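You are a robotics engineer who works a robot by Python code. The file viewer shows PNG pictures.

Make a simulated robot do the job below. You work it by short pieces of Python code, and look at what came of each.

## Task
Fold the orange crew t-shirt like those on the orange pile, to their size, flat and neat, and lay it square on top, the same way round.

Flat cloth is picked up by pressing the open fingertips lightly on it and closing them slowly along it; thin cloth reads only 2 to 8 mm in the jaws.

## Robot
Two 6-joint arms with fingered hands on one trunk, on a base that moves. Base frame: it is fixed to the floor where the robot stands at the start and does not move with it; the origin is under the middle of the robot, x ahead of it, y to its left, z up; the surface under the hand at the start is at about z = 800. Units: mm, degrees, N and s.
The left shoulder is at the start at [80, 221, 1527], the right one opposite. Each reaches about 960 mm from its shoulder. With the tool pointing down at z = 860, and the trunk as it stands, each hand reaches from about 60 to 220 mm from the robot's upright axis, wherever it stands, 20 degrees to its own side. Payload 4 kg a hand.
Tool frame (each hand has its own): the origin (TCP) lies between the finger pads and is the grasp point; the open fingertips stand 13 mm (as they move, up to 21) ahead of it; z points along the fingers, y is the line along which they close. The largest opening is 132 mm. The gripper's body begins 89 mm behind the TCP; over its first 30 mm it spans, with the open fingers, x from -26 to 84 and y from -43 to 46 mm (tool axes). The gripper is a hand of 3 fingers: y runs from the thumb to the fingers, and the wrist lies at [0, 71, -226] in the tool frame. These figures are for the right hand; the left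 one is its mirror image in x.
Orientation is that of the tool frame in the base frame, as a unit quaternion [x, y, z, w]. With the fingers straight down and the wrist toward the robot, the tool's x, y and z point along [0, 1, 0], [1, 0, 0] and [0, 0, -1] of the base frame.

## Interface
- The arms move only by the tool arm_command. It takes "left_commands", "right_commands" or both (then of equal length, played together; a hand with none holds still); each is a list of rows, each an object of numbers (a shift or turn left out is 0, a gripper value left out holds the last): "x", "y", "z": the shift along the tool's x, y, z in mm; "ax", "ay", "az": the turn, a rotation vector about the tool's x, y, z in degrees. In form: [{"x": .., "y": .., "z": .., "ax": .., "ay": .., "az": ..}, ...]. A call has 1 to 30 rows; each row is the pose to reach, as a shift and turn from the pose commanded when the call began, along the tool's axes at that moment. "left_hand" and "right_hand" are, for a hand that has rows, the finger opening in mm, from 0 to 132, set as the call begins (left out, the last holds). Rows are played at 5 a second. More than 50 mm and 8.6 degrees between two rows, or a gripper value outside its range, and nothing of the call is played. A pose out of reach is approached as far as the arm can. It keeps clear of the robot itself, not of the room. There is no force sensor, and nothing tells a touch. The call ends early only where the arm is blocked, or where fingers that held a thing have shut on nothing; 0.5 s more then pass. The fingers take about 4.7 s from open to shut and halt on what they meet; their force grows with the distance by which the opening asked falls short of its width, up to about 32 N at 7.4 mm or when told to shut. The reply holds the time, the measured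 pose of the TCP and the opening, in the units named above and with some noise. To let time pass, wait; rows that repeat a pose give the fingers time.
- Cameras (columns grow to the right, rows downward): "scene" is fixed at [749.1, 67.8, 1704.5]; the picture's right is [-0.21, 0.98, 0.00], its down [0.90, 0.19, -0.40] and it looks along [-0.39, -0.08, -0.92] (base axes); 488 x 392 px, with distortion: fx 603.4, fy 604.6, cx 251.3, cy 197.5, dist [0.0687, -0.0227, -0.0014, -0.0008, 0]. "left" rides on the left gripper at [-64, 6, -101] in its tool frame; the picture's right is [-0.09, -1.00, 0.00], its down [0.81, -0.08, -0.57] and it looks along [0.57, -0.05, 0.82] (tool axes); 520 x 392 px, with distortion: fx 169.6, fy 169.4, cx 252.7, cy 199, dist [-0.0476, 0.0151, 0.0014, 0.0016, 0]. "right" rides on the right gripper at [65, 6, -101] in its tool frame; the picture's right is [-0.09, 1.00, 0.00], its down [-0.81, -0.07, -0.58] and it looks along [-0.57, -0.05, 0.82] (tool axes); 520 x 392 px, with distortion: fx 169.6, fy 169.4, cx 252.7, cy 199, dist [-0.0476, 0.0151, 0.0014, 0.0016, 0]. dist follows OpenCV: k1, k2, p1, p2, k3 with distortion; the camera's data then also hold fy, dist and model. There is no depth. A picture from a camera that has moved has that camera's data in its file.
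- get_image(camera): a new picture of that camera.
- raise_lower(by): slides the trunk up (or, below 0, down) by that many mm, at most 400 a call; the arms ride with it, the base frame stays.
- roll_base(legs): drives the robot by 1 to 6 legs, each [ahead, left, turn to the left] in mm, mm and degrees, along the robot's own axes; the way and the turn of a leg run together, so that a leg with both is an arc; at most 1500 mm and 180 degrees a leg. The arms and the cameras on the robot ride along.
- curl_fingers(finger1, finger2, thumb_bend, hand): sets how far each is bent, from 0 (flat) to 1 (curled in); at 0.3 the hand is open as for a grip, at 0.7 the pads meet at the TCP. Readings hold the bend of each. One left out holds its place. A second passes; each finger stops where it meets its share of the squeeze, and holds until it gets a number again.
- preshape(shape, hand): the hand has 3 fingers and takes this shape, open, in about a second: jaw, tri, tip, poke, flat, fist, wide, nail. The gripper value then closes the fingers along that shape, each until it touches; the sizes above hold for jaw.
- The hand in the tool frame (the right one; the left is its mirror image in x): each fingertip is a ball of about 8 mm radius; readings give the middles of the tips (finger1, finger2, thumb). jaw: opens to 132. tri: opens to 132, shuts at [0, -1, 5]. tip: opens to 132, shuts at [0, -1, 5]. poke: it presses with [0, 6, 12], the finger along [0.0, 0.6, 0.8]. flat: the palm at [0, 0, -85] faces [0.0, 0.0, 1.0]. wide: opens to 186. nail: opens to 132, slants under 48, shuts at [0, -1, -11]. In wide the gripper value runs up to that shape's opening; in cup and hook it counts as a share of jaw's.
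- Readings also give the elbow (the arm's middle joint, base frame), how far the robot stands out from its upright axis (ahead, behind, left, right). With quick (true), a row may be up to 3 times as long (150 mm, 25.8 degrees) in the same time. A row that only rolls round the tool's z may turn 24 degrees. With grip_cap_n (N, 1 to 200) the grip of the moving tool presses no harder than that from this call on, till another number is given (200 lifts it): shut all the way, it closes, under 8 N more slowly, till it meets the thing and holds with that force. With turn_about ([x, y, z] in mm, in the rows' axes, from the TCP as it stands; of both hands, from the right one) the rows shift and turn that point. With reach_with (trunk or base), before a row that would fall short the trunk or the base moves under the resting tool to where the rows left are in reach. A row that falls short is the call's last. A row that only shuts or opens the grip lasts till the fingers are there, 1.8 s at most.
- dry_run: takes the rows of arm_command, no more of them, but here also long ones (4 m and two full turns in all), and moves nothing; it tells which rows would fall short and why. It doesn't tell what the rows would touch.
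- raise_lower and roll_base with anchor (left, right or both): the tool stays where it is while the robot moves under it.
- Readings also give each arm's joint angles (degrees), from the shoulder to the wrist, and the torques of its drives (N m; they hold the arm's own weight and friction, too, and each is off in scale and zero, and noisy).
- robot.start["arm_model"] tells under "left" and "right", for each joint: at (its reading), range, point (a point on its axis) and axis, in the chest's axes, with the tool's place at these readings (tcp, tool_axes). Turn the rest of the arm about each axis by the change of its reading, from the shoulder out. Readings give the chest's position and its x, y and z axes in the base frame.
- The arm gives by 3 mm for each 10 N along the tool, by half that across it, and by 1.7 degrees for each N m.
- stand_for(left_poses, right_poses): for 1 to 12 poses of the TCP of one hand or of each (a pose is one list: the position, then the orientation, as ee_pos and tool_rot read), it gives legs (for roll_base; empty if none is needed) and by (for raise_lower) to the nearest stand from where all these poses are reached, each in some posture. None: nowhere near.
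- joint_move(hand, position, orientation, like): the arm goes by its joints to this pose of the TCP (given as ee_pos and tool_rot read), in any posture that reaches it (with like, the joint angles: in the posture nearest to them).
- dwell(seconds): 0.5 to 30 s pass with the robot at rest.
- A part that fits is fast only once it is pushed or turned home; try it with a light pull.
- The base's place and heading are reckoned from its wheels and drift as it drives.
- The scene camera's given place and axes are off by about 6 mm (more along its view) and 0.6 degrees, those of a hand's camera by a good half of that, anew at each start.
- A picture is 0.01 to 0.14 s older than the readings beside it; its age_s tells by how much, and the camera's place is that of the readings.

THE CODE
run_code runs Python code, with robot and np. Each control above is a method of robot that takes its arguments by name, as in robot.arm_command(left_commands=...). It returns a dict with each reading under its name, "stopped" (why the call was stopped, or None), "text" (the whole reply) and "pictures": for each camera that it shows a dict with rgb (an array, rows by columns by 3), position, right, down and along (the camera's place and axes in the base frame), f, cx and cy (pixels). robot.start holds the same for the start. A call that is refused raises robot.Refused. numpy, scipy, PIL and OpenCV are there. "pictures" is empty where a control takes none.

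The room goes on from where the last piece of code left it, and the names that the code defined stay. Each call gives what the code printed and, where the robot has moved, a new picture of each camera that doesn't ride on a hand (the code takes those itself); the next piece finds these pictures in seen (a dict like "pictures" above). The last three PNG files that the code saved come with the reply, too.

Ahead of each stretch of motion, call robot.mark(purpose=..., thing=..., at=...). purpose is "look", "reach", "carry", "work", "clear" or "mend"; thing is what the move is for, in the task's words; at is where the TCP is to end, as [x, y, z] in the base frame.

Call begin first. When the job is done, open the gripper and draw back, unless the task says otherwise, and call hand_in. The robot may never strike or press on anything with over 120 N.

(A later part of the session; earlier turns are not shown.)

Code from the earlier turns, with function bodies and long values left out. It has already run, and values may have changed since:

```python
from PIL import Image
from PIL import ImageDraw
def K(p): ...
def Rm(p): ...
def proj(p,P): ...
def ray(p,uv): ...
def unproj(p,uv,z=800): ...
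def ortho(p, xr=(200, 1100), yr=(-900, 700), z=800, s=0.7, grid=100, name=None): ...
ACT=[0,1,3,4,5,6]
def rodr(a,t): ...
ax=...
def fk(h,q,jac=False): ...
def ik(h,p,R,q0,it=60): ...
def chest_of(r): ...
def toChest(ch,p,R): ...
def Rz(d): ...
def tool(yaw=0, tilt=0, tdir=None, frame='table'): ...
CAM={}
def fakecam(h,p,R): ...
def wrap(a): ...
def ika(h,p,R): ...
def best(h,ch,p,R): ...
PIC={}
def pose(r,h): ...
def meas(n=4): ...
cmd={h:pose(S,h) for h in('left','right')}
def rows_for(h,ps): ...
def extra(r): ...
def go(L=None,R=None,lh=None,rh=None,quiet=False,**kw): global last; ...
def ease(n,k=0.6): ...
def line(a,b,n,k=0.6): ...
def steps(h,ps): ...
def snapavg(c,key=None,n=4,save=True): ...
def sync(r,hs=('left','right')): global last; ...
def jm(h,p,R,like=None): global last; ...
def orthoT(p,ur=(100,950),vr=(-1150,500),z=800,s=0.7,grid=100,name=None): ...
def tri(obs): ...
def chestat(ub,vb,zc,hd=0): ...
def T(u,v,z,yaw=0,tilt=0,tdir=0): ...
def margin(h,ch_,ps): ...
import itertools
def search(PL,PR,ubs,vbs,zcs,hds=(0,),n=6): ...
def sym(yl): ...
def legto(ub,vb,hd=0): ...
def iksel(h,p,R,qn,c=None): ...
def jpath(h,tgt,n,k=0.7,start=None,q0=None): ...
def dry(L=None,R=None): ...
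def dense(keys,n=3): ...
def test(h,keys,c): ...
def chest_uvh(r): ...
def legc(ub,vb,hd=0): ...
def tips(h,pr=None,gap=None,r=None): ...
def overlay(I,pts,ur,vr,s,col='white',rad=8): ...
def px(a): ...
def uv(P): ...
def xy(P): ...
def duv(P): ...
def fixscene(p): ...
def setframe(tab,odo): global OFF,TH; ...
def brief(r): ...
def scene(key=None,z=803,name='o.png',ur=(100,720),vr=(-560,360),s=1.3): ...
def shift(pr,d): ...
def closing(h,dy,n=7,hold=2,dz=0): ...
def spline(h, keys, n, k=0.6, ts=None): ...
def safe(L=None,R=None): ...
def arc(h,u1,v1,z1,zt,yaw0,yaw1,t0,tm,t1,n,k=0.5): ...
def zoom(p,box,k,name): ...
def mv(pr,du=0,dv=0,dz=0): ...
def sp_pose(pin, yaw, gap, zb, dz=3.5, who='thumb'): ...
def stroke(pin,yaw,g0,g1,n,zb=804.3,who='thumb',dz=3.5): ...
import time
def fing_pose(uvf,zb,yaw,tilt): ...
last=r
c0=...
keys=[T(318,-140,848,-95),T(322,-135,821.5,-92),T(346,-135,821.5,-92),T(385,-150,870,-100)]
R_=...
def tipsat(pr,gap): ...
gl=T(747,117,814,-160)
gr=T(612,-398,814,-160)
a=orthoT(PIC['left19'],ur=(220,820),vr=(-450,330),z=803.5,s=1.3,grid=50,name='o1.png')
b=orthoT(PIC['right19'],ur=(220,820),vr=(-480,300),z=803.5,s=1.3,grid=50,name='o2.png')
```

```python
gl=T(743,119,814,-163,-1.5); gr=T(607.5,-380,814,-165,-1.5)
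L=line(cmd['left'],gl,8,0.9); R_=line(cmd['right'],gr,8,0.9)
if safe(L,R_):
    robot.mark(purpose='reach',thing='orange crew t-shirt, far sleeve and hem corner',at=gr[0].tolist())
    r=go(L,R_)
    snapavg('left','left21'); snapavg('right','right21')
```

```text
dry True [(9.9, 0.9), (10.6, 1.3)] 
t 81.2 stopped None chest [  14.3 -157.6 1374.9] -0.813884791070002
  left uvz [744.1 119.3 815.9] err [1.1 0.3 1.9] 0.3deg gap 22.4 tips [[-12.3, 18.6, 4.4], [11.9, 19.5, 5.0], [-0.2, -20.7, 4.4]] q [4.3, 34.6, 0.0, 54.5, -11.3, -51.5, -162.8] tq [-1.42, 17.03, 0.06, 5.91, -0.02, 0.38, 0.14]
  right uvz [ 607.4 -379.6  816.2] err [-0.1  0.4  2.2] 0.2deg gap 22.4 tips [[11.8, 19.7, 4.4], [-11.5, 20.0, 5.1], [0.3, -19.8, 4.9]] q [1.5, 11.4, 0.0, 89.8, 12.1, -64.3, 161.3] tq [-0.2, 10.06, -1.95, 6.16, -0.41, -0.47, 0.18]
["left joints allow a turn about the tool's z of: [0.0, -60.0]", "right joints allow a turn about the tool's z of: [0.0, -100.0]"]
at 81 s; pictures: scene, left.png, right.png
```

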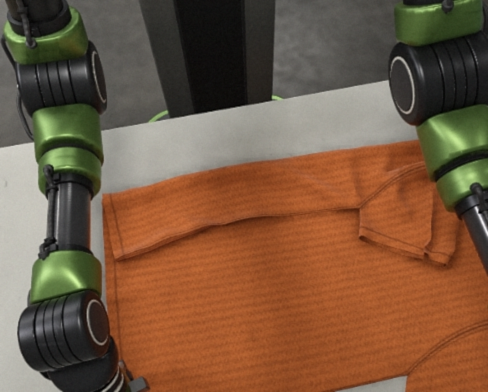

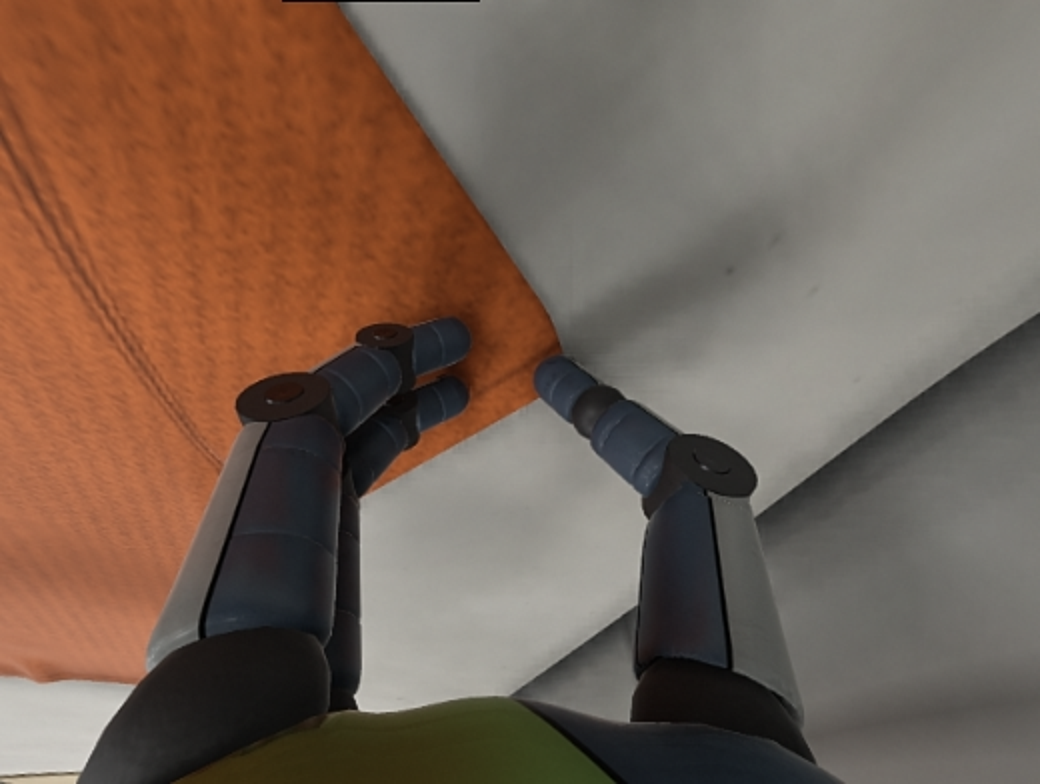

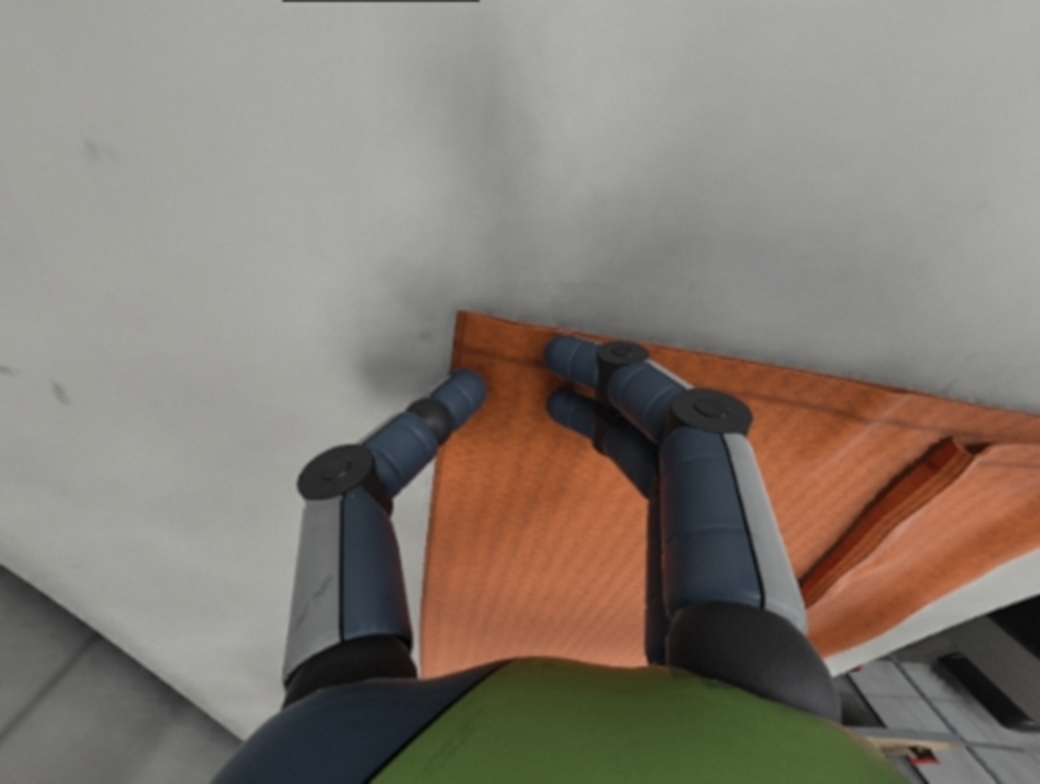

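```python
robot.mark(purpose='work',thing='orange crew t-shirt, fold the far side in',at=xy([503,-384,834]).tolist())
r=go(closing('left',9,4,2),closing('right',9,4,2),lh=0,rh=0,grip_cap_n=12)
a=uv(cmd['left'][0]); b=uv(cmd['right'][0])
L=line(cmd['left'],T(a[0]-14,a[1],856,-161,4),6); R_=line(cmd['right'],T(b[0]-9,b[1],838,-164,5),6)
r=go(L,R_)
snapavg('left','left22'); snapavg('right','right22')
```

```text
t 83.0 stopped None chest [  13.6 -157.5 1374.8] -0.819134109639974
  left uvz [735.5 116.8 816.9] err [1.1 0.4 2.7] 0.3deg gap 0.0 tips [[-11.6, 2.3, 6.5], [11.7, 4.5, 6.1], [-0.1, -6.8, 4.8]] q [4.1, 32.8, 0.0, 57.7, -11.2, -52.9, -163.0] tq [-0.24, 15.58, -0.19, 5.59, -0.03, 0.38, 0.11]
  right uvz [ 598.3 -382.1  816.6] err [-0.5  0.2  2.4] 0.1deg gap 0.0 tips [[11.6, 3.8, 5.2], [-11.8, 6.2, 6.6], [0.1, -9.2, 4.9]] q [1.8, 10.2, 0.0, 91.5, 12.2, -65.0, 161.1] tq [0.2, 10.44, -2.08, 5.68, -0.49, -0.24, 0.01]
["left joints allow a turn about the tool's z of: [0.0, -60.0]", "right joints allow a turn about the tool's z of: [10.0, -100.0]"]
t 85.2 stopped None chest [  15.3 -157.6 1374.7] -0.819134109639974
  left uvz [720.9 116.1 855.5] err [ 0.5 -0.2 -0.5] 0.4deg gap 0.0 tips [[-11.9, 0.4, 4.5], [12.6, 2.7, 6.0], [0.0, -4.9, 3.7]] q [4.2, 25.8, 0.0, 74.5, -11.4, -57.5, -161.6] tq [0.17, 16.32, 0.03, 8.25, -0.09, 0.58, 0.07]
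  right uvz [ 589.2 -382.2  837.5] err [-0.6  0.2 -0.5] 0.5deg gap 0.0 tips [[12.3, 2.2, 4.4], [-11.3, 5.2, 5.8], [-0.3, -7.3, 3.5]] q [2.1, 5.3, 0.0, 99.9, 13.7, -62.8, 158.7] tq [-0.07, 11.84, -1.63, 8.57, -0.42, 0.0, 0.09]
["left joints allow a turn about the tool's z of: [0.0, -110.0]", "right joints allow a turn about the tool's z of: [10.0, -100.0]"]
at 85 s; pictures: scene, left.png, right.png
```

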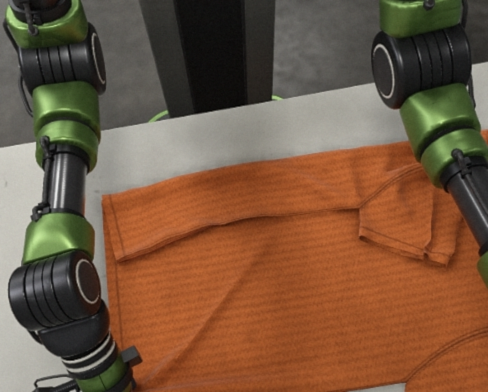

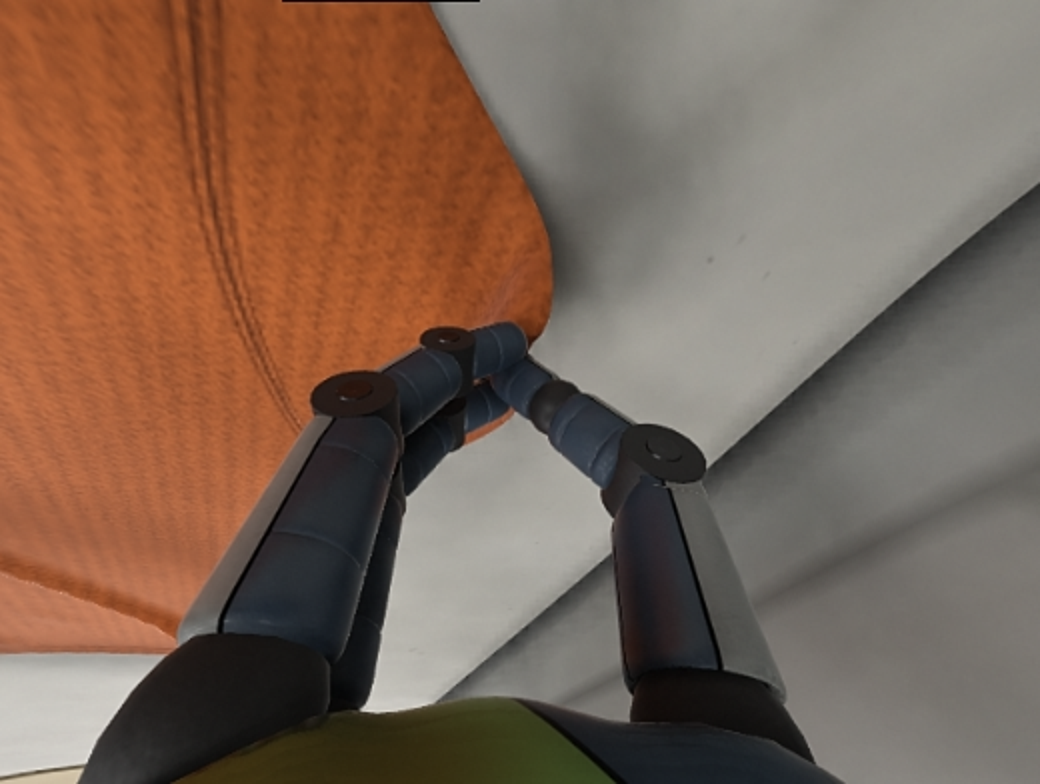

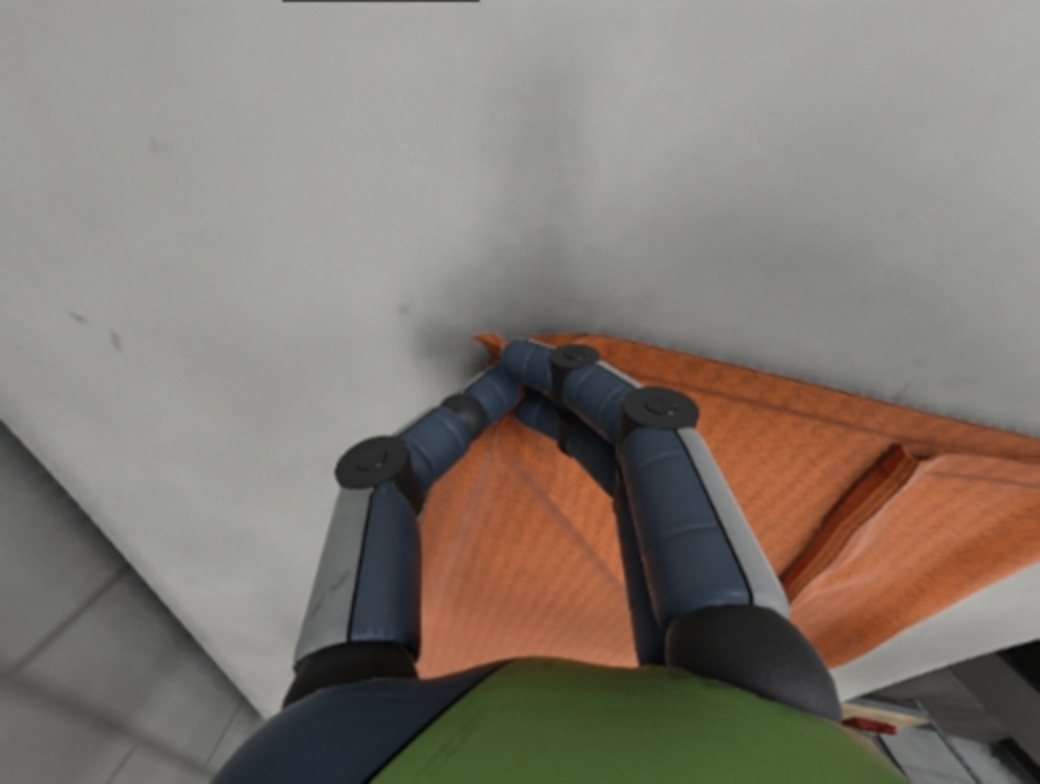

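```python
ch=chest_of(last)
ts=np.array([0,0.25,0.5,0.75,1])
L=spline('left',[T(660,118,925,-157,13),T(562,120,952,-151,24,2),T(455,120,912,-146,37,5),T(381,120,838,-143,46,6)],24,k=0.45,ts=ts)
R_=spline('right',[T(574,-384,848,-163,15),T(552,-386,852,-162,26),T(526,-387,846,-161,38),T(503,-387,832,-160,47)],24,k=0.45,ts=ts)
print(margin('left',ch,L),margin('right',ch,R_))
if safe(L,R_):
    r=go(L,R_)
    snapavg('left','left23'); snapavg('right','right23'); scene('scene23')
```

```text
10.99123456274873 13.747390985055716
dry True [(24.3, 2.8), (5.5, 2.5)] 
t 91.5 stopped None chest [  11.7 -157.7 1374.7] -0.819134109639974
  left uvz [381.1 120.9 837.2] err [ 0.1  0.9 -0.8] 0.2deg gap 0.0 tips [[-11.9, 0.4, 4.5], [12.6, 2.7, 6.0], [0.0, -4.9, 3.7]] q [1.8, -43.9, 0.0, 118.3, -105.4, -25.2, -47.6] tq [-0.97, -3.63, -0.11, 7.44, -0.24, -0.37, 0.1]
  right uvz [ 501.7 -387.4  832.3] err [-1.3 -0.4  0.3] 0.3deg gap 0.0 tips [[12.0, 1.9, 3.7], [-11.3, 5.2, 5.8], [-0.3, -7.3, 3.5]] q [8.0, -25.7, 0.0, 108.2, 96.2, -21.5, 66.8] tq [0.28, 1.51, -1.96, 8.4, -0.2, -0.52, 0.0]
["left joints allow a turn about the tool's z of: [0.0, -140.0]", "right joints allow a turn about the tool's z of: [10.0, -330.0]"]
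at 91 s; pictures: scene, left.png, right.png, o.png
```

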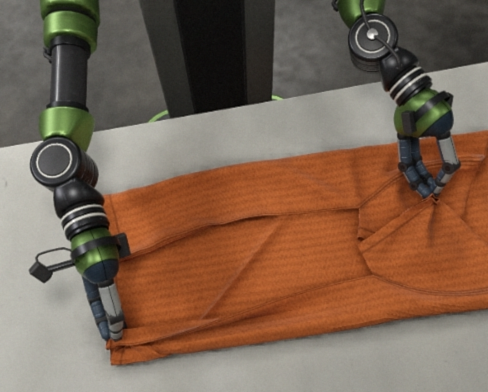

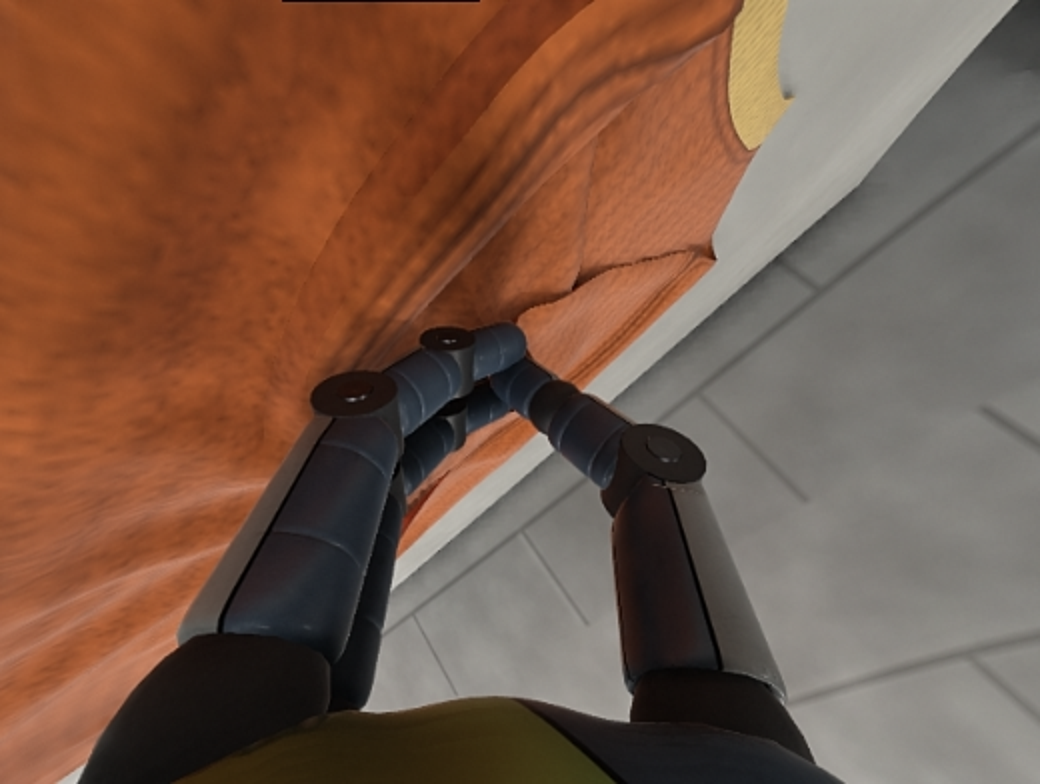

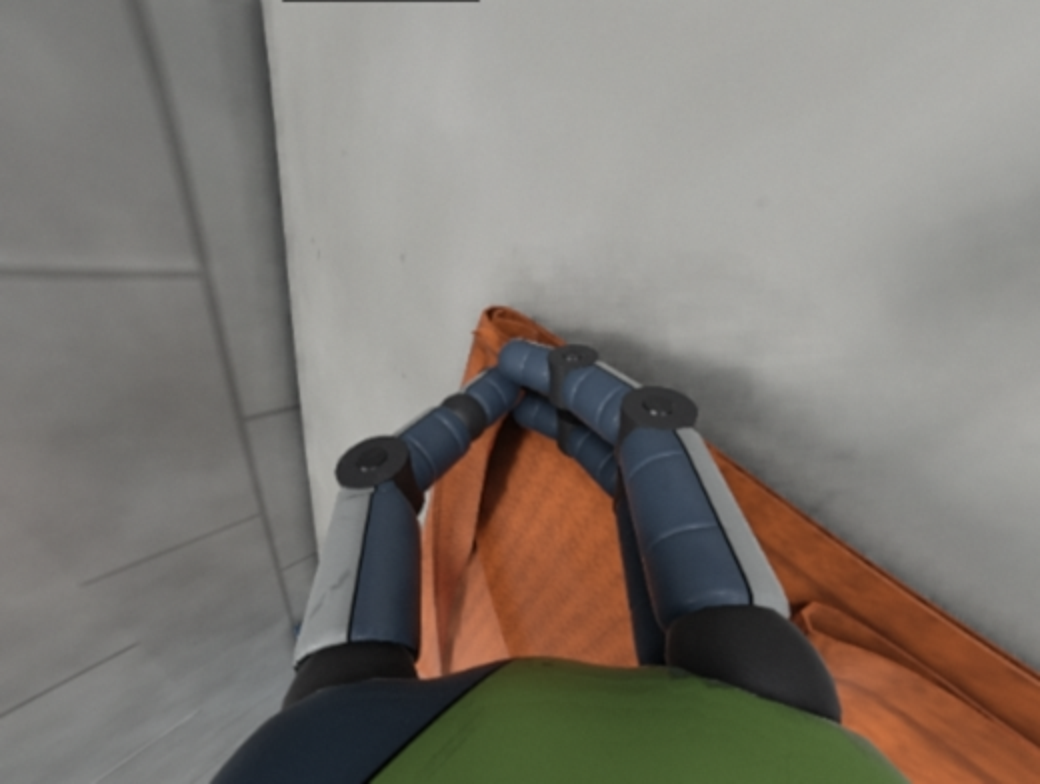

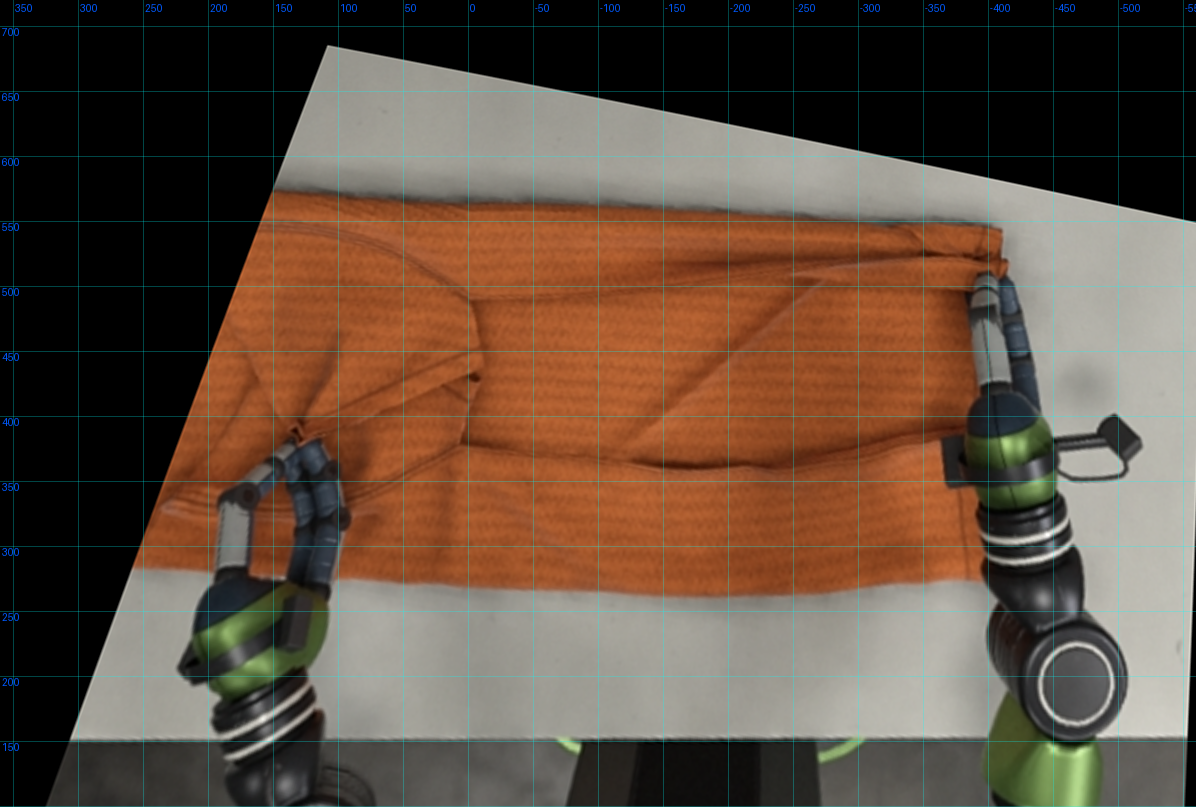

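```python
L=line(cmd['left'],mv(cmd['left'],-9,2,0),3)
r=go(L,None,quiet=True)
robot.mark(purpose='clear',thing='orange crew t-shirt, far side',at=xy([440,-400,910]).tolist())
r=robot.curl_fingers(thumb_bend=0.48,hand='left'); r=robot.curl_fingers(thumb_bend=0.48,hand='right'); last=r; print(r['left_fingertips'],r['right_fingertips'])
ts=np.array([0,0.4,1])
L=spline('left',[T(350,122,850,-143,38,6),T(345,125,935,-150,10,6)],14,ts=ts)
R_=spline('right',[T(472,-388,840,-160,42),T(445,-400,925,-160,10)],14,ts=ts)
print(margin('left',ch,L),margin('right',ch,R_))
if safe(L,R_):
    r=go(L,R_)
    snapavg('left','left24'); snapavg('right','right24'); scene('scene24')
```

```text
["left joints allow a turn about the tool's z of: [0.0, -130.0]"]
[[-12.4, -10.3, -0.3], [11.8, -8.8, 0.1], [0.3, -45.1, 3.9]] [[11.3, -4.3, 0.7], [-12.2, -6.6, 0.0], [0.2, -39.0, 4.9]]
-0.2766125048758852 13.098985228572815
dry False [(13.4, 4.4), (14.2, 4.9)] left hand would fall short: row 14 (row 14: joint 3 at its end (1 is at the shoulder); short by 5.0 mm and 1.0 degrees; the last pose is in reach with the trunk moved by 50.0 mm; with reach_with the robot looks for a place from which the rows are in reach)
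left fingertips at the last pose, as now bent (base frame): [[248.0, 255.0, 935.0], [267.0, 240.0, 936.0], [279.0, 276.0, 937.0]]
right fingertips at the last pose, as now bent (base frame): [[572.0, -203.0, 926.0], [556.0, -185.0, 926.0], [589.0, -170.0, 927.0]]
at 96 s; pictures: scene
```

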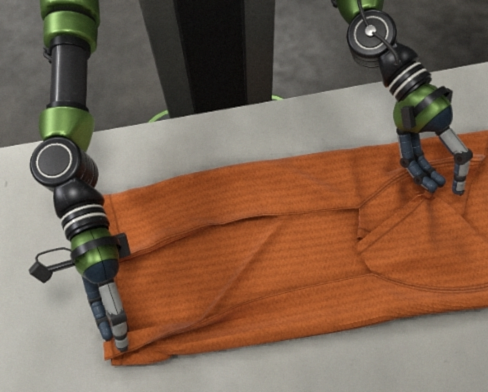

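```python
L=spline('left',[T(350,122,850,-143,38,6),T(375,135,920,-150,5,6)],14,ts=ts)
print(margin('left',ch,L))
if safe(L,R_):
    r=go(L,R_)
    snapavg('left','left24'); snapavg('right','right24'); scene('scene24')
```

```text
6.01682565086486
dry True [(11.9, 5.2), (14.2, 4.9)] 
t 99.0 stopped None chest [  12.5 -157.7 1374.7] -0.819134109639974
  left uvz [375.2 135.5 918.9] err [ 0.2  0.5 -1.1] 0.4deg gap 22.4 tips [[-12.4, -10.3, -0.3], [11.8, -8.8, 0.1], [0.3, -45.1, 3.9]] q [10.9, -24.5, 0.0, 141.2, -12.9, -73.7, -160.9] tq [0.05, 1.83, 0.34, 7.51, -0.11, 0.57, 0.06]
  right uvz [ 444.1 -400.3  925.2] err [-0.9 -0.3  0.2] 0.3deg gap 27.7 tips [[12.7, -4.9, 1.0], [-12.2, -6.6, 0.0], [0.6, -45.1, 3.6]] q [9.3, -15.2, 0.0, 134.4, 21.0, -74.3, 151.2] tq [-0.25, 4.54, -1.74, 7.61, -0.34, 0.06, 0.1]
["left joints allow a turn about the tool's z of: [0.0, -70.0]", "right joints allow a turn about the tool's z of: [10.0, -60.0]"]
at 99 s; pictures: scene, left.png, right.png, o.png
```

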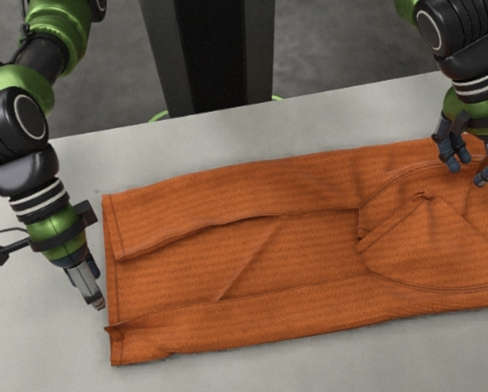

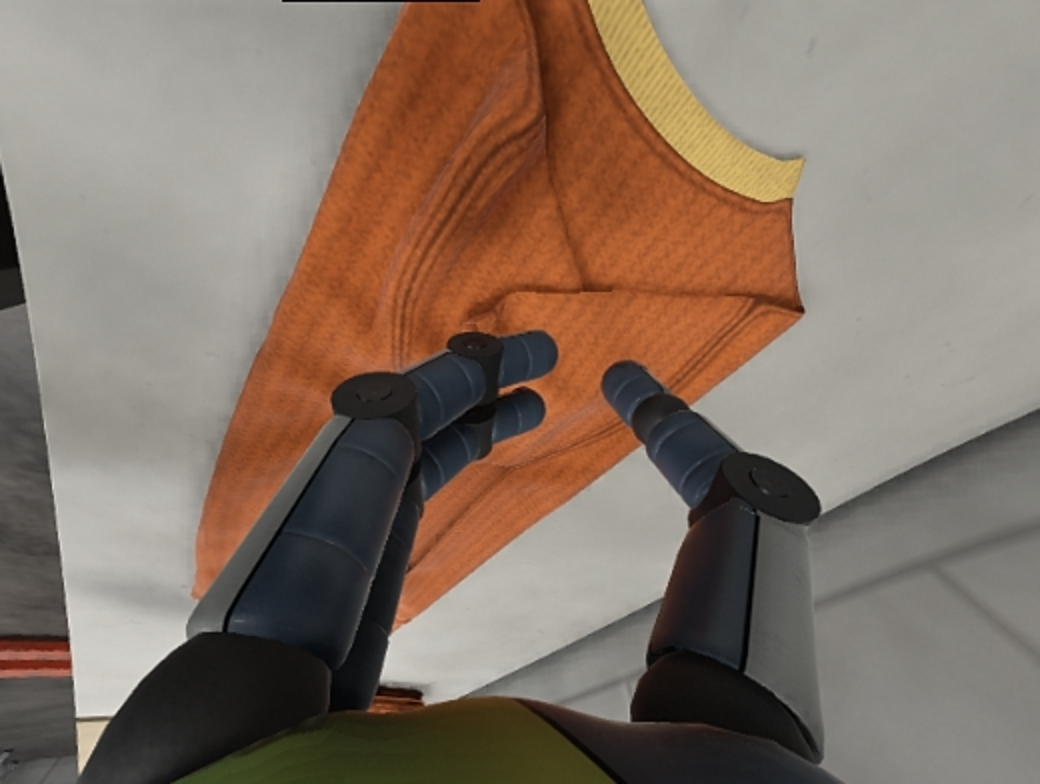

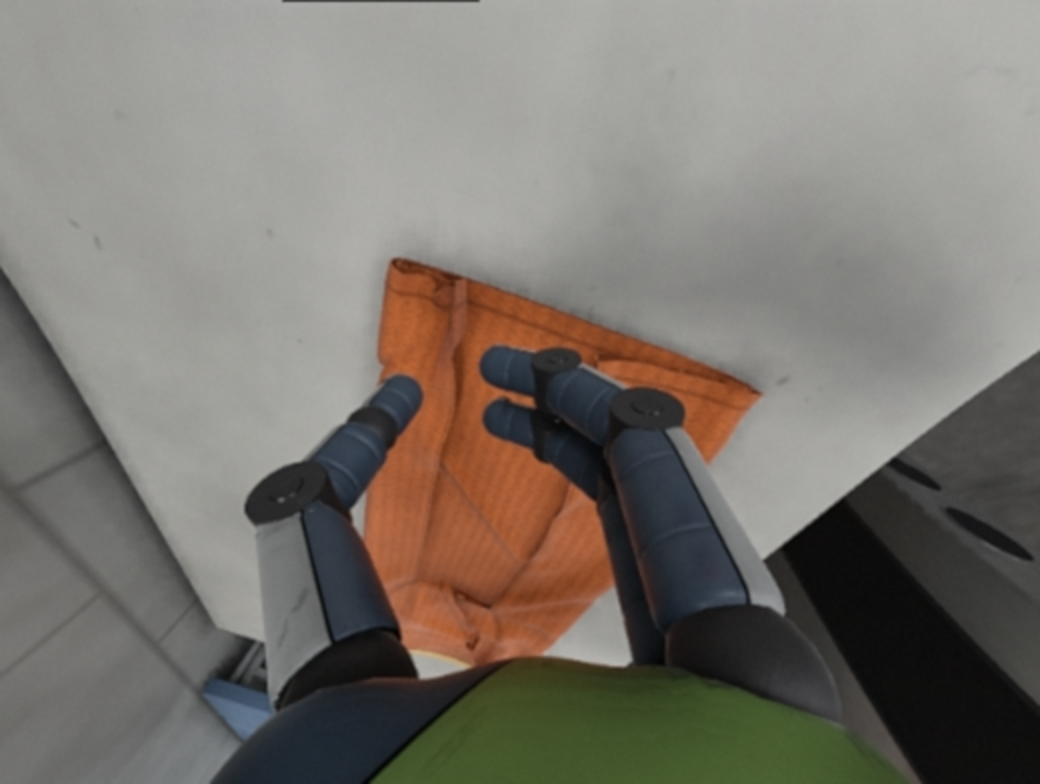

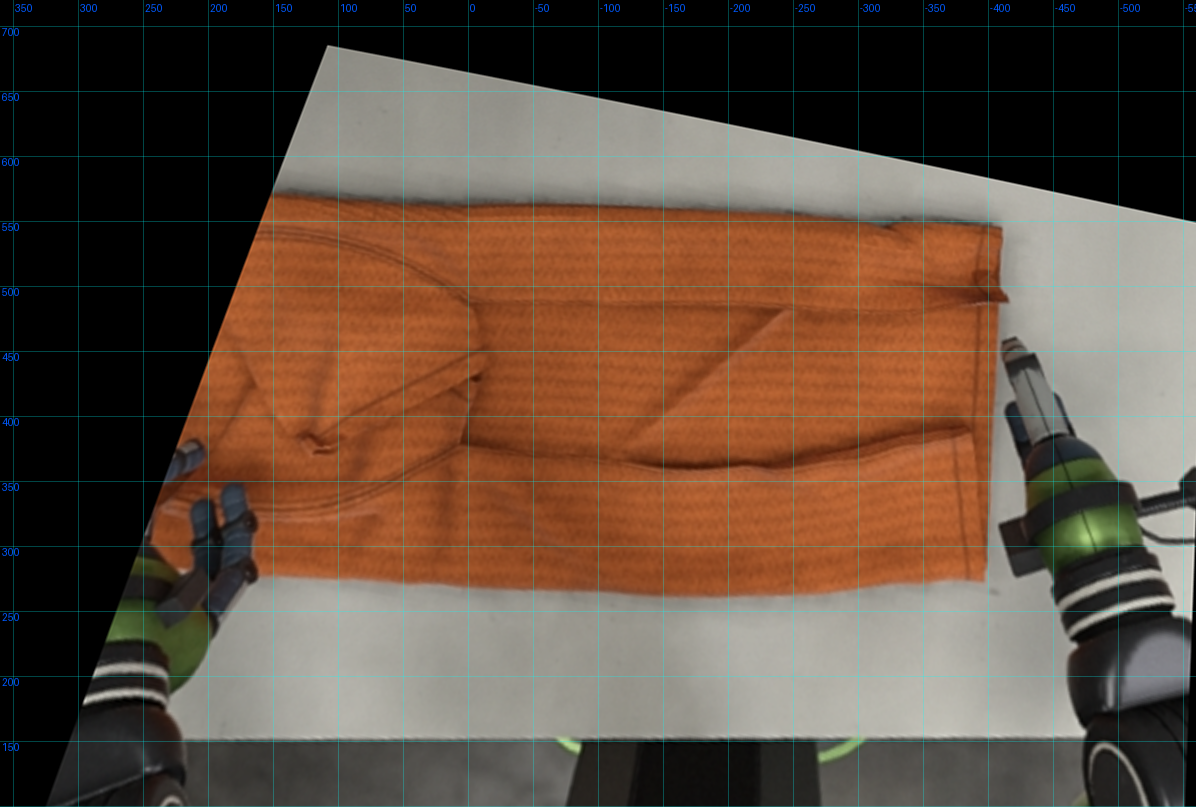

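```python
orthoT(PIC['left24'],ur=(220,640),vr=(-50,340),z=808,s=2.3,grid=50,name='o1.png')
orthoT(PIC['right24'],ur=(220,620),vr=(-450,-50),z=807,s=2.3,grid=50,name='o2.png')
zoom(PIC['scene24'],(335,130,488,330),5,'z1.png')
print(uv(PIC['left24']['position']),uv(PIC['right24']['position']))
```

```text
[ 329.2  187.8 1016.9] [ 442.5 -462.2 1026.9]
at 99 s; pictures: o1.png, o2.png, z1.png
```

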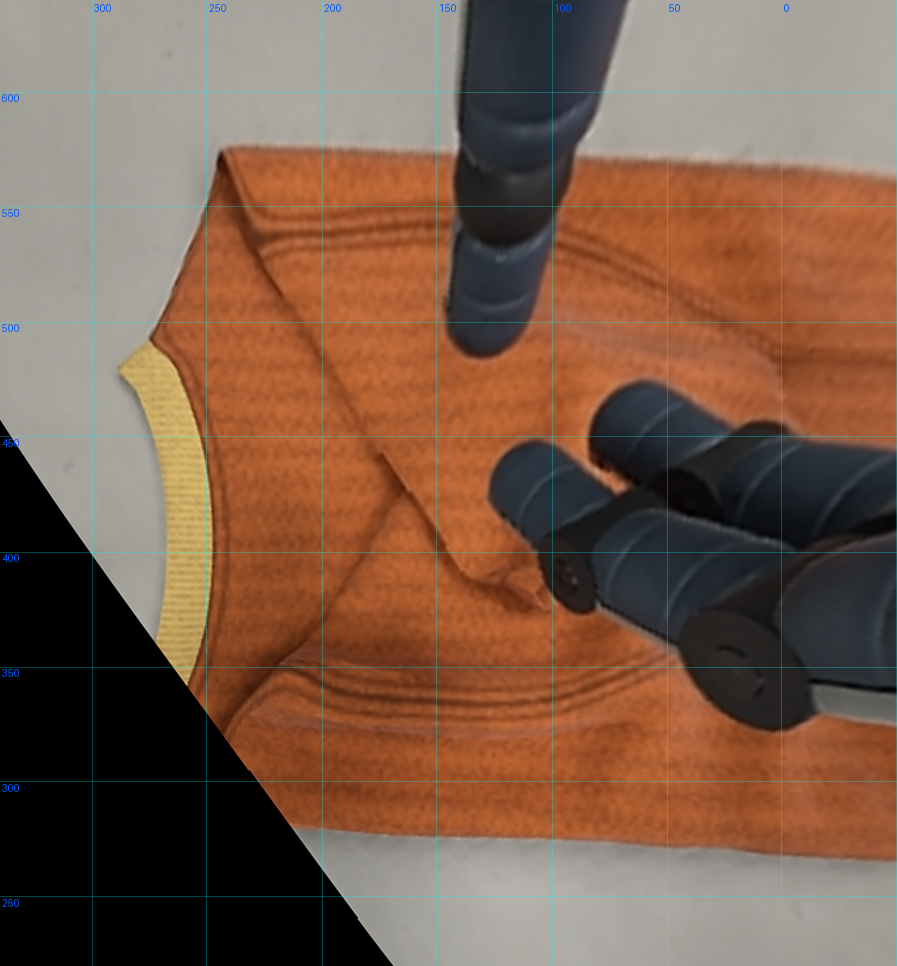

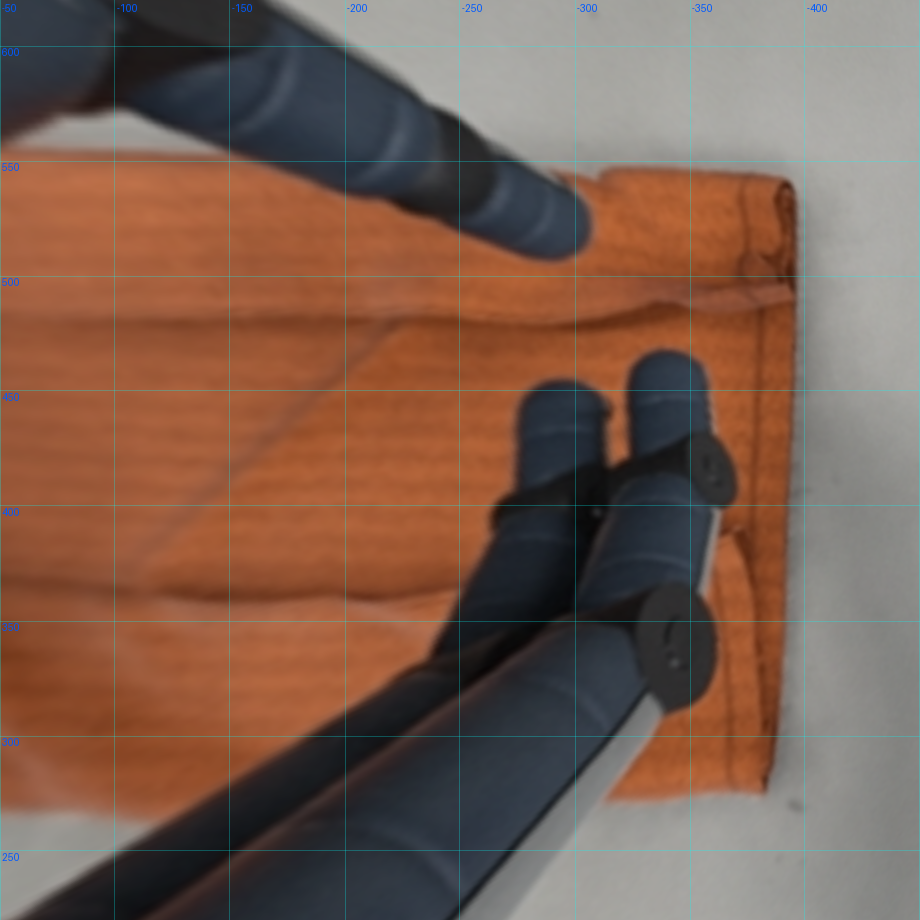

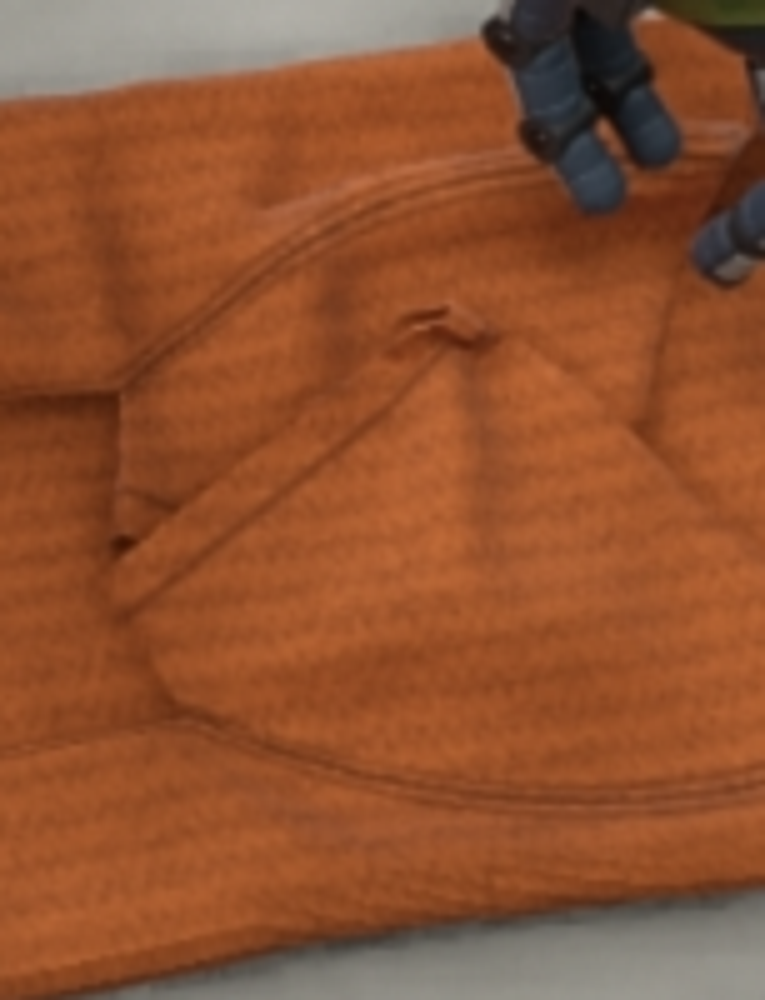

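```python
def segdist(p1,q1,p2,q2):
    t=np.linspace(0,1,9)[:,None]; A=p1+(q1-p1)*t; d=q2-p2; L2=max(d@d,1e-9)
    s=np.clip((A-p2)@d/L2,0,1)[:,None]; return np.linalg.norm(A-(p2+d*s),axis=1).min()
def caps(h,c,pr):
    o,D=ika(h,*toChest(c,*pr)); o=[x for x in o if abs(x[1][4])<125 and abs(x[1][0])<107]
    if not o: return None,-100-(D-716),None
    q=o[0][1]; _,_,_,pts=fk(h,q,True); P=c[0]+pts@c[1].T; p,R=pr
    palm=p+R@np.array([0,0,-100.]); cam=p+R@CAM[h][0]
    return [(P[1],P[2],58),(P[2],P[4],50),(P[4],P[4],65),(P[4],palm,48),(palm,p+R@np.array([0,0,-30.]),42),(cam,cam,25)],min(o[0][0],(716-D)/1.5),q
def evalpair(c,PL,PR,verbose=False):
    m=1e9; cl=1e9; body=1e9; wall=1e9; tabl=1e9
    for a,b in zip(PL,PR):
        A,ma,qa=caps('left',c,a); B,mb,qb=caps('right',c,b); m=min(m,ma,mb)
        if A is None or B is None: return m,-99,-99,-99,-99
        d=min(segdist(x[0],x[1],y[0],y[1])-x[2]-y[2] for x in A for y in B); cl=min(cl,d)
        for C in(A,B):
            e=c[1].T@(C[0][1]-c[0])   # elbow in chest frame; the column stands behind
            body=min(body,np.hypot(max(0,e[0]+40),max(0,abs(e[1])-110))-58)
            wall=min(wall,min(903-uv(x[k])[0]-x[2] for x in C for k in(0,1)))
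            tabl=min(tabl,min(x[k][2]-x[2]-803 for x in C[:4] for k in(0,1)))
        if verbose: print(np.round(qa[ACT]),np.round(qb[ACT]),round(d))
    return round(float(m),1),round(float(cl)),round(float(body)),round(float(wall)),round(float(tabl))
def foldkeys(s,yaw,u,t=44):
    return [T(u,-368,870,yaw),T(u,-368,817,yaw),T(u,-368+(297-s)*0.45,930,yaw,t*0.4,-90),T(u,-70-s,1085,yaw,t*0.7,-90),T(u,70-s,965,yaw,t*0.9,-90),T(u,208-s,842,yaw,t,-90)]
res=[]
t0=time.time()
for s in (200,300,400):
    PL=foldkeys(s,-90,300); PR=foldkeys(s,-90,521); rs=[]
    for ub,vb,zc,hd in itertools.product((-60,0,50),range(-800,-349,75),(1380,1460,1540),(15,30,45,60)):
        c=chestat(ub,vb,zc,hd)
        m=min(margin('left',c,PL),margin('right',c,PR))
        if m>0:
            e=evalpair(c,PL,PR); rs.append((min(e[0],e[1]/3,e[2]/2),e,ub,vb,zc,hd))
    rs.sort(reverse=True); print(s,time.time()-t0); [print('  ',x) for x in rs[:6]]
```

```text
200 0.37374019622802734
300 0.7524557113647461
400 1.1559901237487793
at 99 s; pictures: none, as the robot has not moved
```

```python
for s in (300,400):
    PL=foldkeys(s,-90,300); PR=foldkeys(s,-90,521); rs=[]
    for ub,vb,zc,hd in itertools.product((-60,0,50),range(-800,-199,75),(1380,1460,1540,1585),(0,15,30,45,60,75)):
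        c=chestat(ub,vb,zc,hd); rs.append((round(min(margin('left',c,PL),margin('right',c,PR))),ub,vb,zc,hd))
    rs.sort(reverse=True); print(s,rs[:5]); c=chestat(*rs[0][1:])
    for a,b in zip(PL,PR): print(best('left',c,*a),best('right',c,*b))
```

```text
300 [(-5, 50, -350, 1540, 75), (-7, 50, -350, 1540, 60), (-9, 50, -275, 1540, 45), (-12, 50, -275, 1540, 30), (-17, 50, -500, 1460, 75)]
(665, 6, [-101, 20, 0, 58, -36, -97, -62]) (515, 8, [99, -18, 0, 101, 37, -100, 67])
(702, 6, [-101, 26, 0, 39, -35, -86, -54]) (561, 8, [99, -15, 0, 90, 36, -93, 62])
(599, 13, [-94, 13, 0, 80, -22, -100, -74]) (444, 18, [83, -22, 0, 116, 23, -97, 84])
(506, -4, [-87, 15, 0, 103, -11, -119, -83]) (328, -5, [70, -17, 0, 138, 11, -120, 100])
(574, 18, [-65, 10, 0, 87, -1, -97, -100]) (470, 16, [36, -12, 0, 111, 1, -99, 129])
(699, 39, [-47, 26, 0, 41, 4, -69, -119]) (644, 26, [19, 9, 0, 66, -2, -78, 146])
400 [(0, 50, -425, 1585, 60), (-2, 50, -350, 1585, 45), (-4, 50, -500, 1540, 75), (-5, 0, -425, 1540, 60), (-6, 50, -350, 1540, 60)]
(662, 22, [-85, 14, 0, 59, -36, -92, -60]) (547, 41, [53, -18, 0, 94, 42, -74, 86])
(702, 22, [-85, 21, 0, 38, -36, -81, -52]) (595, 47, [53, -15, 0, 81, 44, -68, 80])
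(604, 19, [-82, 9, 0, 78, -21, -96, -68]) (487, 33, [47, -20, 0, 107, 22, -82, 101])
(513, 0, [-82, 10, 0, 102, -10, -115, -71]) (367, 5, [47, -19, 0, 131, 10, -110, 106])
(569, 24, [-59, 3, 0, 88, -1, -91, -91]) (521, 23, [16, -8, 0, 100, 0, -92, 134])
(687, 46, [-38, 16, 0, 48, 4, -65, -114]) (699, 23, [2, 21, 0, 41, -2, -65, 149])
at 99 s; pictures: none, as the robot has not moved
```

```python
def fk2(yaw,u,v1,t1=15,t2=42,H=1015):
    # arm poses in the frame of the first stand: pinch, lift, then (after the ride) descent
    return [T(u,-368,870,yaw),T(u,-368,817,yaw),T(u,(v1-368)/2,920,yaw,t1/2,-90),T(u,v1,H,yaw,t1,-90),T(u,v1+90,925,yaw,(t1+t2)/2,-90),T(u,v1+178,842,yaw,t2,-90)]
for yaw in (-95,-110):
  for v1 in (-420,-360,-300,-250):
    PL=fk2(yaw,300,v1); PR=fk2(yaw,521,v1); rs=[]
    for ub,vb,zc,hd in itertools.product((-40,10,60),range(-700,-249,50),(1440,1490,1540,1585),(0,15,30,45)):
        c=chestat(ub,vb,zc,hd)
        m=min(margin('left',c,PL),margin('right',c,PR))
        if m>-3:
            e=evalpair(c,PL,PR); rs.append((round(min(e[0],e[1]/3,e[2]/2),1),e,ub,vb,zc,hd))
    rs.sort(reverse=True); print(yaw,v1); [print('  ',x) for x in rs[:3]]
```

```text
-95 -420
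   (0.0, (0.0, 12, 65, 293, 65), 60, -500, 1540, 45)
   (-4.3, (2.7, -13, 44, 293, 65), 60, -450, 1585, 45)
   (-5.7, (-2.5, -17, 41, 293, 65), 60, -450, 1540, 45)
-95 -360
   (-3.3, (-0.7, -10, 44, 293, 65), 60, -450, 1540, 45)
   (-7.3, (-1.2, -22, 35, 293, 65), 60, -400, 1585, 45)
   (-13.0, (-2.1, -39, 23, 293, 65), 60, -400, 1540, 45)
-95 -300
   (-20.3, (-1.6, -61, 11, 293, 65), 60, -350, 1540, 45)
   (-22.3, (0.9, -67, 59, 293, 65), 10, -350, 1540, 45)
   (-30.0, (-2.4, -90, 53, 293, 65), 10, -300, 1540, 45)
-95 -250
   (-21.3, (-1.6, -64, 12, 293, 65), 60, -300, 1540, 45)
   (-24.3, (-2.4, -73, 57, 293, 65), 10, -300, 1540, 45)
-110 -420
   (0.7, (3.6, 2, 84, 298, 65), 10, -500, 1490, 45)
   (-0.2, (-0.2, 19, 57, 298, 65), 60, -500, 1490, 45)
   (-1.0, (-1.0, 24, 98, 298, 65), 10, -550, 1440, 45)
-110 -360
   (-0.5, (-0.5, 2, 84, 298, 65), 10, -500, 1440, 45)
   (-2.4, (-2.4, 19, 57, 298, 65), 60, -500, 1440, 45)
   (-3.3, (-1.0, -10, 32, 298, 65), 60, -450, 1490, 45)
-110 -300
   (-3.7, (-3.0, -11, 32, 298, 65), 60, -450, 1440, 45)
   (-8.3, (-0.2, -25, 63, 298, 65), 10, -450, 1440, 45)
   (-15.3, (-1.8, -46, 6, 298, 65), 60, -400, 1490, 45)
-110 -250
   (-16.3, (-3.0, -49, 5, 298, 65), 60, -400, 1440, 45)
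   (-18.7, (-0.7, -56, -1, 298, 65), 60, -300, 1540, 45)
   (-19.7, (-0.2, -59, 45, 298, 65), 10, -400, 1440, 45)
at 99 s; pictures: none, as the robot has not moved
```

```python
def fk3(yaw,u,v1,t1,t2,H=1005):
    return [T(u,-368,860,yaw),T(u,-368,817,yaw),T(u,v1,H,yaw,t1,-90),T(u,v1+85,915,yaw,(t1+t2)/2,-90),T(u,v1+135,840,yaw,t2,-90)]
def ev2(PL,PR,grid,n=3):
    rs=[]
    for ub,vb,zc,hd in itertools.product(*grid):
        c=chestat(ub,vb,zc,hd)
        m=margin('left',c,PL)
        if m<0 or margin('right',c,PR)<0: continue
        e=evalpair(c,PL,PR); rs.append((round(min(e[0],e[1]/3,e[2]/2),1),e,ub,vb,zc,hd))
    rs.sort(reverse=True); return rs[:n]
grid=((-40,10,60),range(-700,-349,35),(1400,1450,1500,1550),(0,15,30,45,60))
for yl,yr in ((-90,-90),(-110,-90),(-110,-110),(-125,-100)):
  for v1,t1 in ((-440,15),(-400,10),(-360,0)):
    print(yl,yr,v1,t1,ev2(fk3(yl,300,v1,t1,38),fk3(yr,521,v1,t1,38),grid,2))
```

```text
-90 -90 -440 15 [(8.0, (8.0, 30, 67, 292, 66), 60, -595, 1550, 60), (6.9, (6.9, 43, 88, 292, 66), 60, -630, 1550, 60)]
-90 -90 -400 10 [(7.3, (7.5, 22, 57, 292, 66), 60, -560, 1550, 60), (5.5, (5.5, 45, 91, 292, 66), 60, -630, 1500, 60)]
-90 -90 -360 0 [(6.4, (6.4, 33, 70, 292, 66), 60, -595, 1500, 60), (3.5, (3.5, 44, 90, 292, 66), 60, -630, 1450, 60)]
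-110 -90 -440 15 [(16.0, (20.5, 48, 67, 292, 66), 60, -595, 1550, 60), (16.0, (16.1, 48, 105, 292, 66), 10, -630, 1500, 60)]
-110 -90 -400 10 [(15.0, (15.0, 52, 70, 292, 66), 60, -595, 1500, 60), (13.7, (19.5, 41, 57, 292, 66), 60, -560, 1550, 60)]
-110 -90 -360 0 [(11.7, (15.2, 35, 49, 292, 66), 60, -560, 1500, 60), (11.5, (11.5, 50, 68, 292, 66), 60, -595, 1450, 60)]
-110 -110 -440 15 [(7.3, (8.2, 22, 124, 298, 66), -40, -630, 1450, 60), (6.8, (6.8, 24, 87, 298, 66), 10, -595, 1450, 60)]
-110 -110 -400 10 [(6.9, (6.9, 22, 124, 298, 66), -40, -630, 1400, 60), (4.7, (4.7, 22, 124, 298, 66), -40, -630, 1450, 60)]
-110 -110 -360 0 [(3.5, (3.5, 22, 124, 298, 66), -40, -630, 1400, 60), (3.1, (3.1, 13, 95, 298, 66), 10, -525, 1450, 45)]
-125 -100 -440 15 [(16.0, (16.0, 50, 98, 294, 66), 10, -560, 1500, 45), (15.7, (15.8, 47, 96, 294, 66), 10, -595, 1500, 60)]
-125 -100 -400 10 [(14.0, (14.0, 45, 94, 294, 66), 10, -595, 1450, 60), (13.1, (13.1, 47, 96, 294, 66), 10, -595, 1500, 60)]
-125 -100 -360 0 [(12.4, (12.4, 45, 94, 294, 66), 10, -595, 1400, 60), (11.5, (11.5, 45, 94, 294, 66), 10, -595, 1450, 60)]
at 99 s; pictures: none, as the robot has not moved
```

```python
import matplotlib; matplotlib.use('Agg'); import matplotlib.pyplot as plt
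fig,ax=plt.subplots(figsize=(9,9))
E=[('scene24',[(140.5,10),(172,10),(175,60),(243,60),(273,60)],1,'r'),
   ('right18',[(518,560),(553,560),(638,520),(680,520)],2,'g'),
   ('right12',[(150,640),(200,640),(245,650)],2,'c'),
   ('left15',[(150,148),(150,232),(150,317),(150,350)],2,'b'),
   ('right8',[(425,560),(440,560),(522,560),(566,560)],2,'m')]
for k,pts,sc,col in E:
    p=PIC[k]; o=uv(p['position'])
    for q in pts:
        d=duv(ray(p,[np.array(q)/sc])[0]); d=d[:2]/np.linalg.norm(d[:2]); ax.plot([o[1],o[1]+1200*d[1]],[o[0],o[0]+1200*d[0]],col,lw=0.7)
ax.plot([-157],[12],'k+'); ax.set_xlim(150,-450); ax.set_ylim(-400,200); ax.grid(); ax.set_aspect('equal'); plt.savefig('z1.png',dpi=90); plt.close()
```

```text
Traceback (most recent call last):
  File "code59", line 2, in <module>
    import matplotlib; matplotlib.use('Agg'); import matplotlib.pyplot as plt
    ^^^^^^^^^^^^^^^^^
ModuleNotFoundError: No module named 'matplotlib'
at 99 s; pictures: none, as the robot has not moved
```

```python
E=[('scene24',[(140.5,10),(172,10),(243,60),(273,60)],1,'red'),
   ('right18',[(518,560),(553,560),(638,520),(680,520)],2,'green'),
   ('left15',[(150,148),(150,232),(150,317),(150,350)],2,'blue'),
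   ('right8',[(425,560),(440,560),(522,560),(566,560)],2,'magenta')]
I=Image.new('RGB',(900,900),'white'); d=ImageDraw.Draw(I)
def P2(u_,v_): return ((150-v_)*1.5,(200-u_)*1.5)
for g in range(-450,201,50):
    d.line([P2(g,150),P2(g,-450)],fill=(220,220,220)); d.text(P2(g,150),str(g),fill='black'); d.line([P2(200,g),P2(-400,g)],fill=(220,220,220)); d.text(P2(200,g),str(g),fill='black')
for k,pts,sc,col in E:
    p=PIC[k]; o=uv(p['position'])
    for q in pts:
        e=duv(ray(p,[np.array(q)/sc])[0]); e=e[:2]/np.linalg.norm(e[:2]); d.line([P2(o[0],o[1]),P2(o[0]+1300*e[0],o[1]+1300*e[1])],fill=col)
x,y=P2(12,-157); d.ellipse([x-4,y-4,x+4,y+4],fill='black'); I.save('z1.png')
orthoT(PIC['left7'],ur=(-400,400),vr=(-550,300),z=250,s=1,grid=100,name='o1.png')
```

```text
at 99 s; pictures: z1.png, o1.png
```

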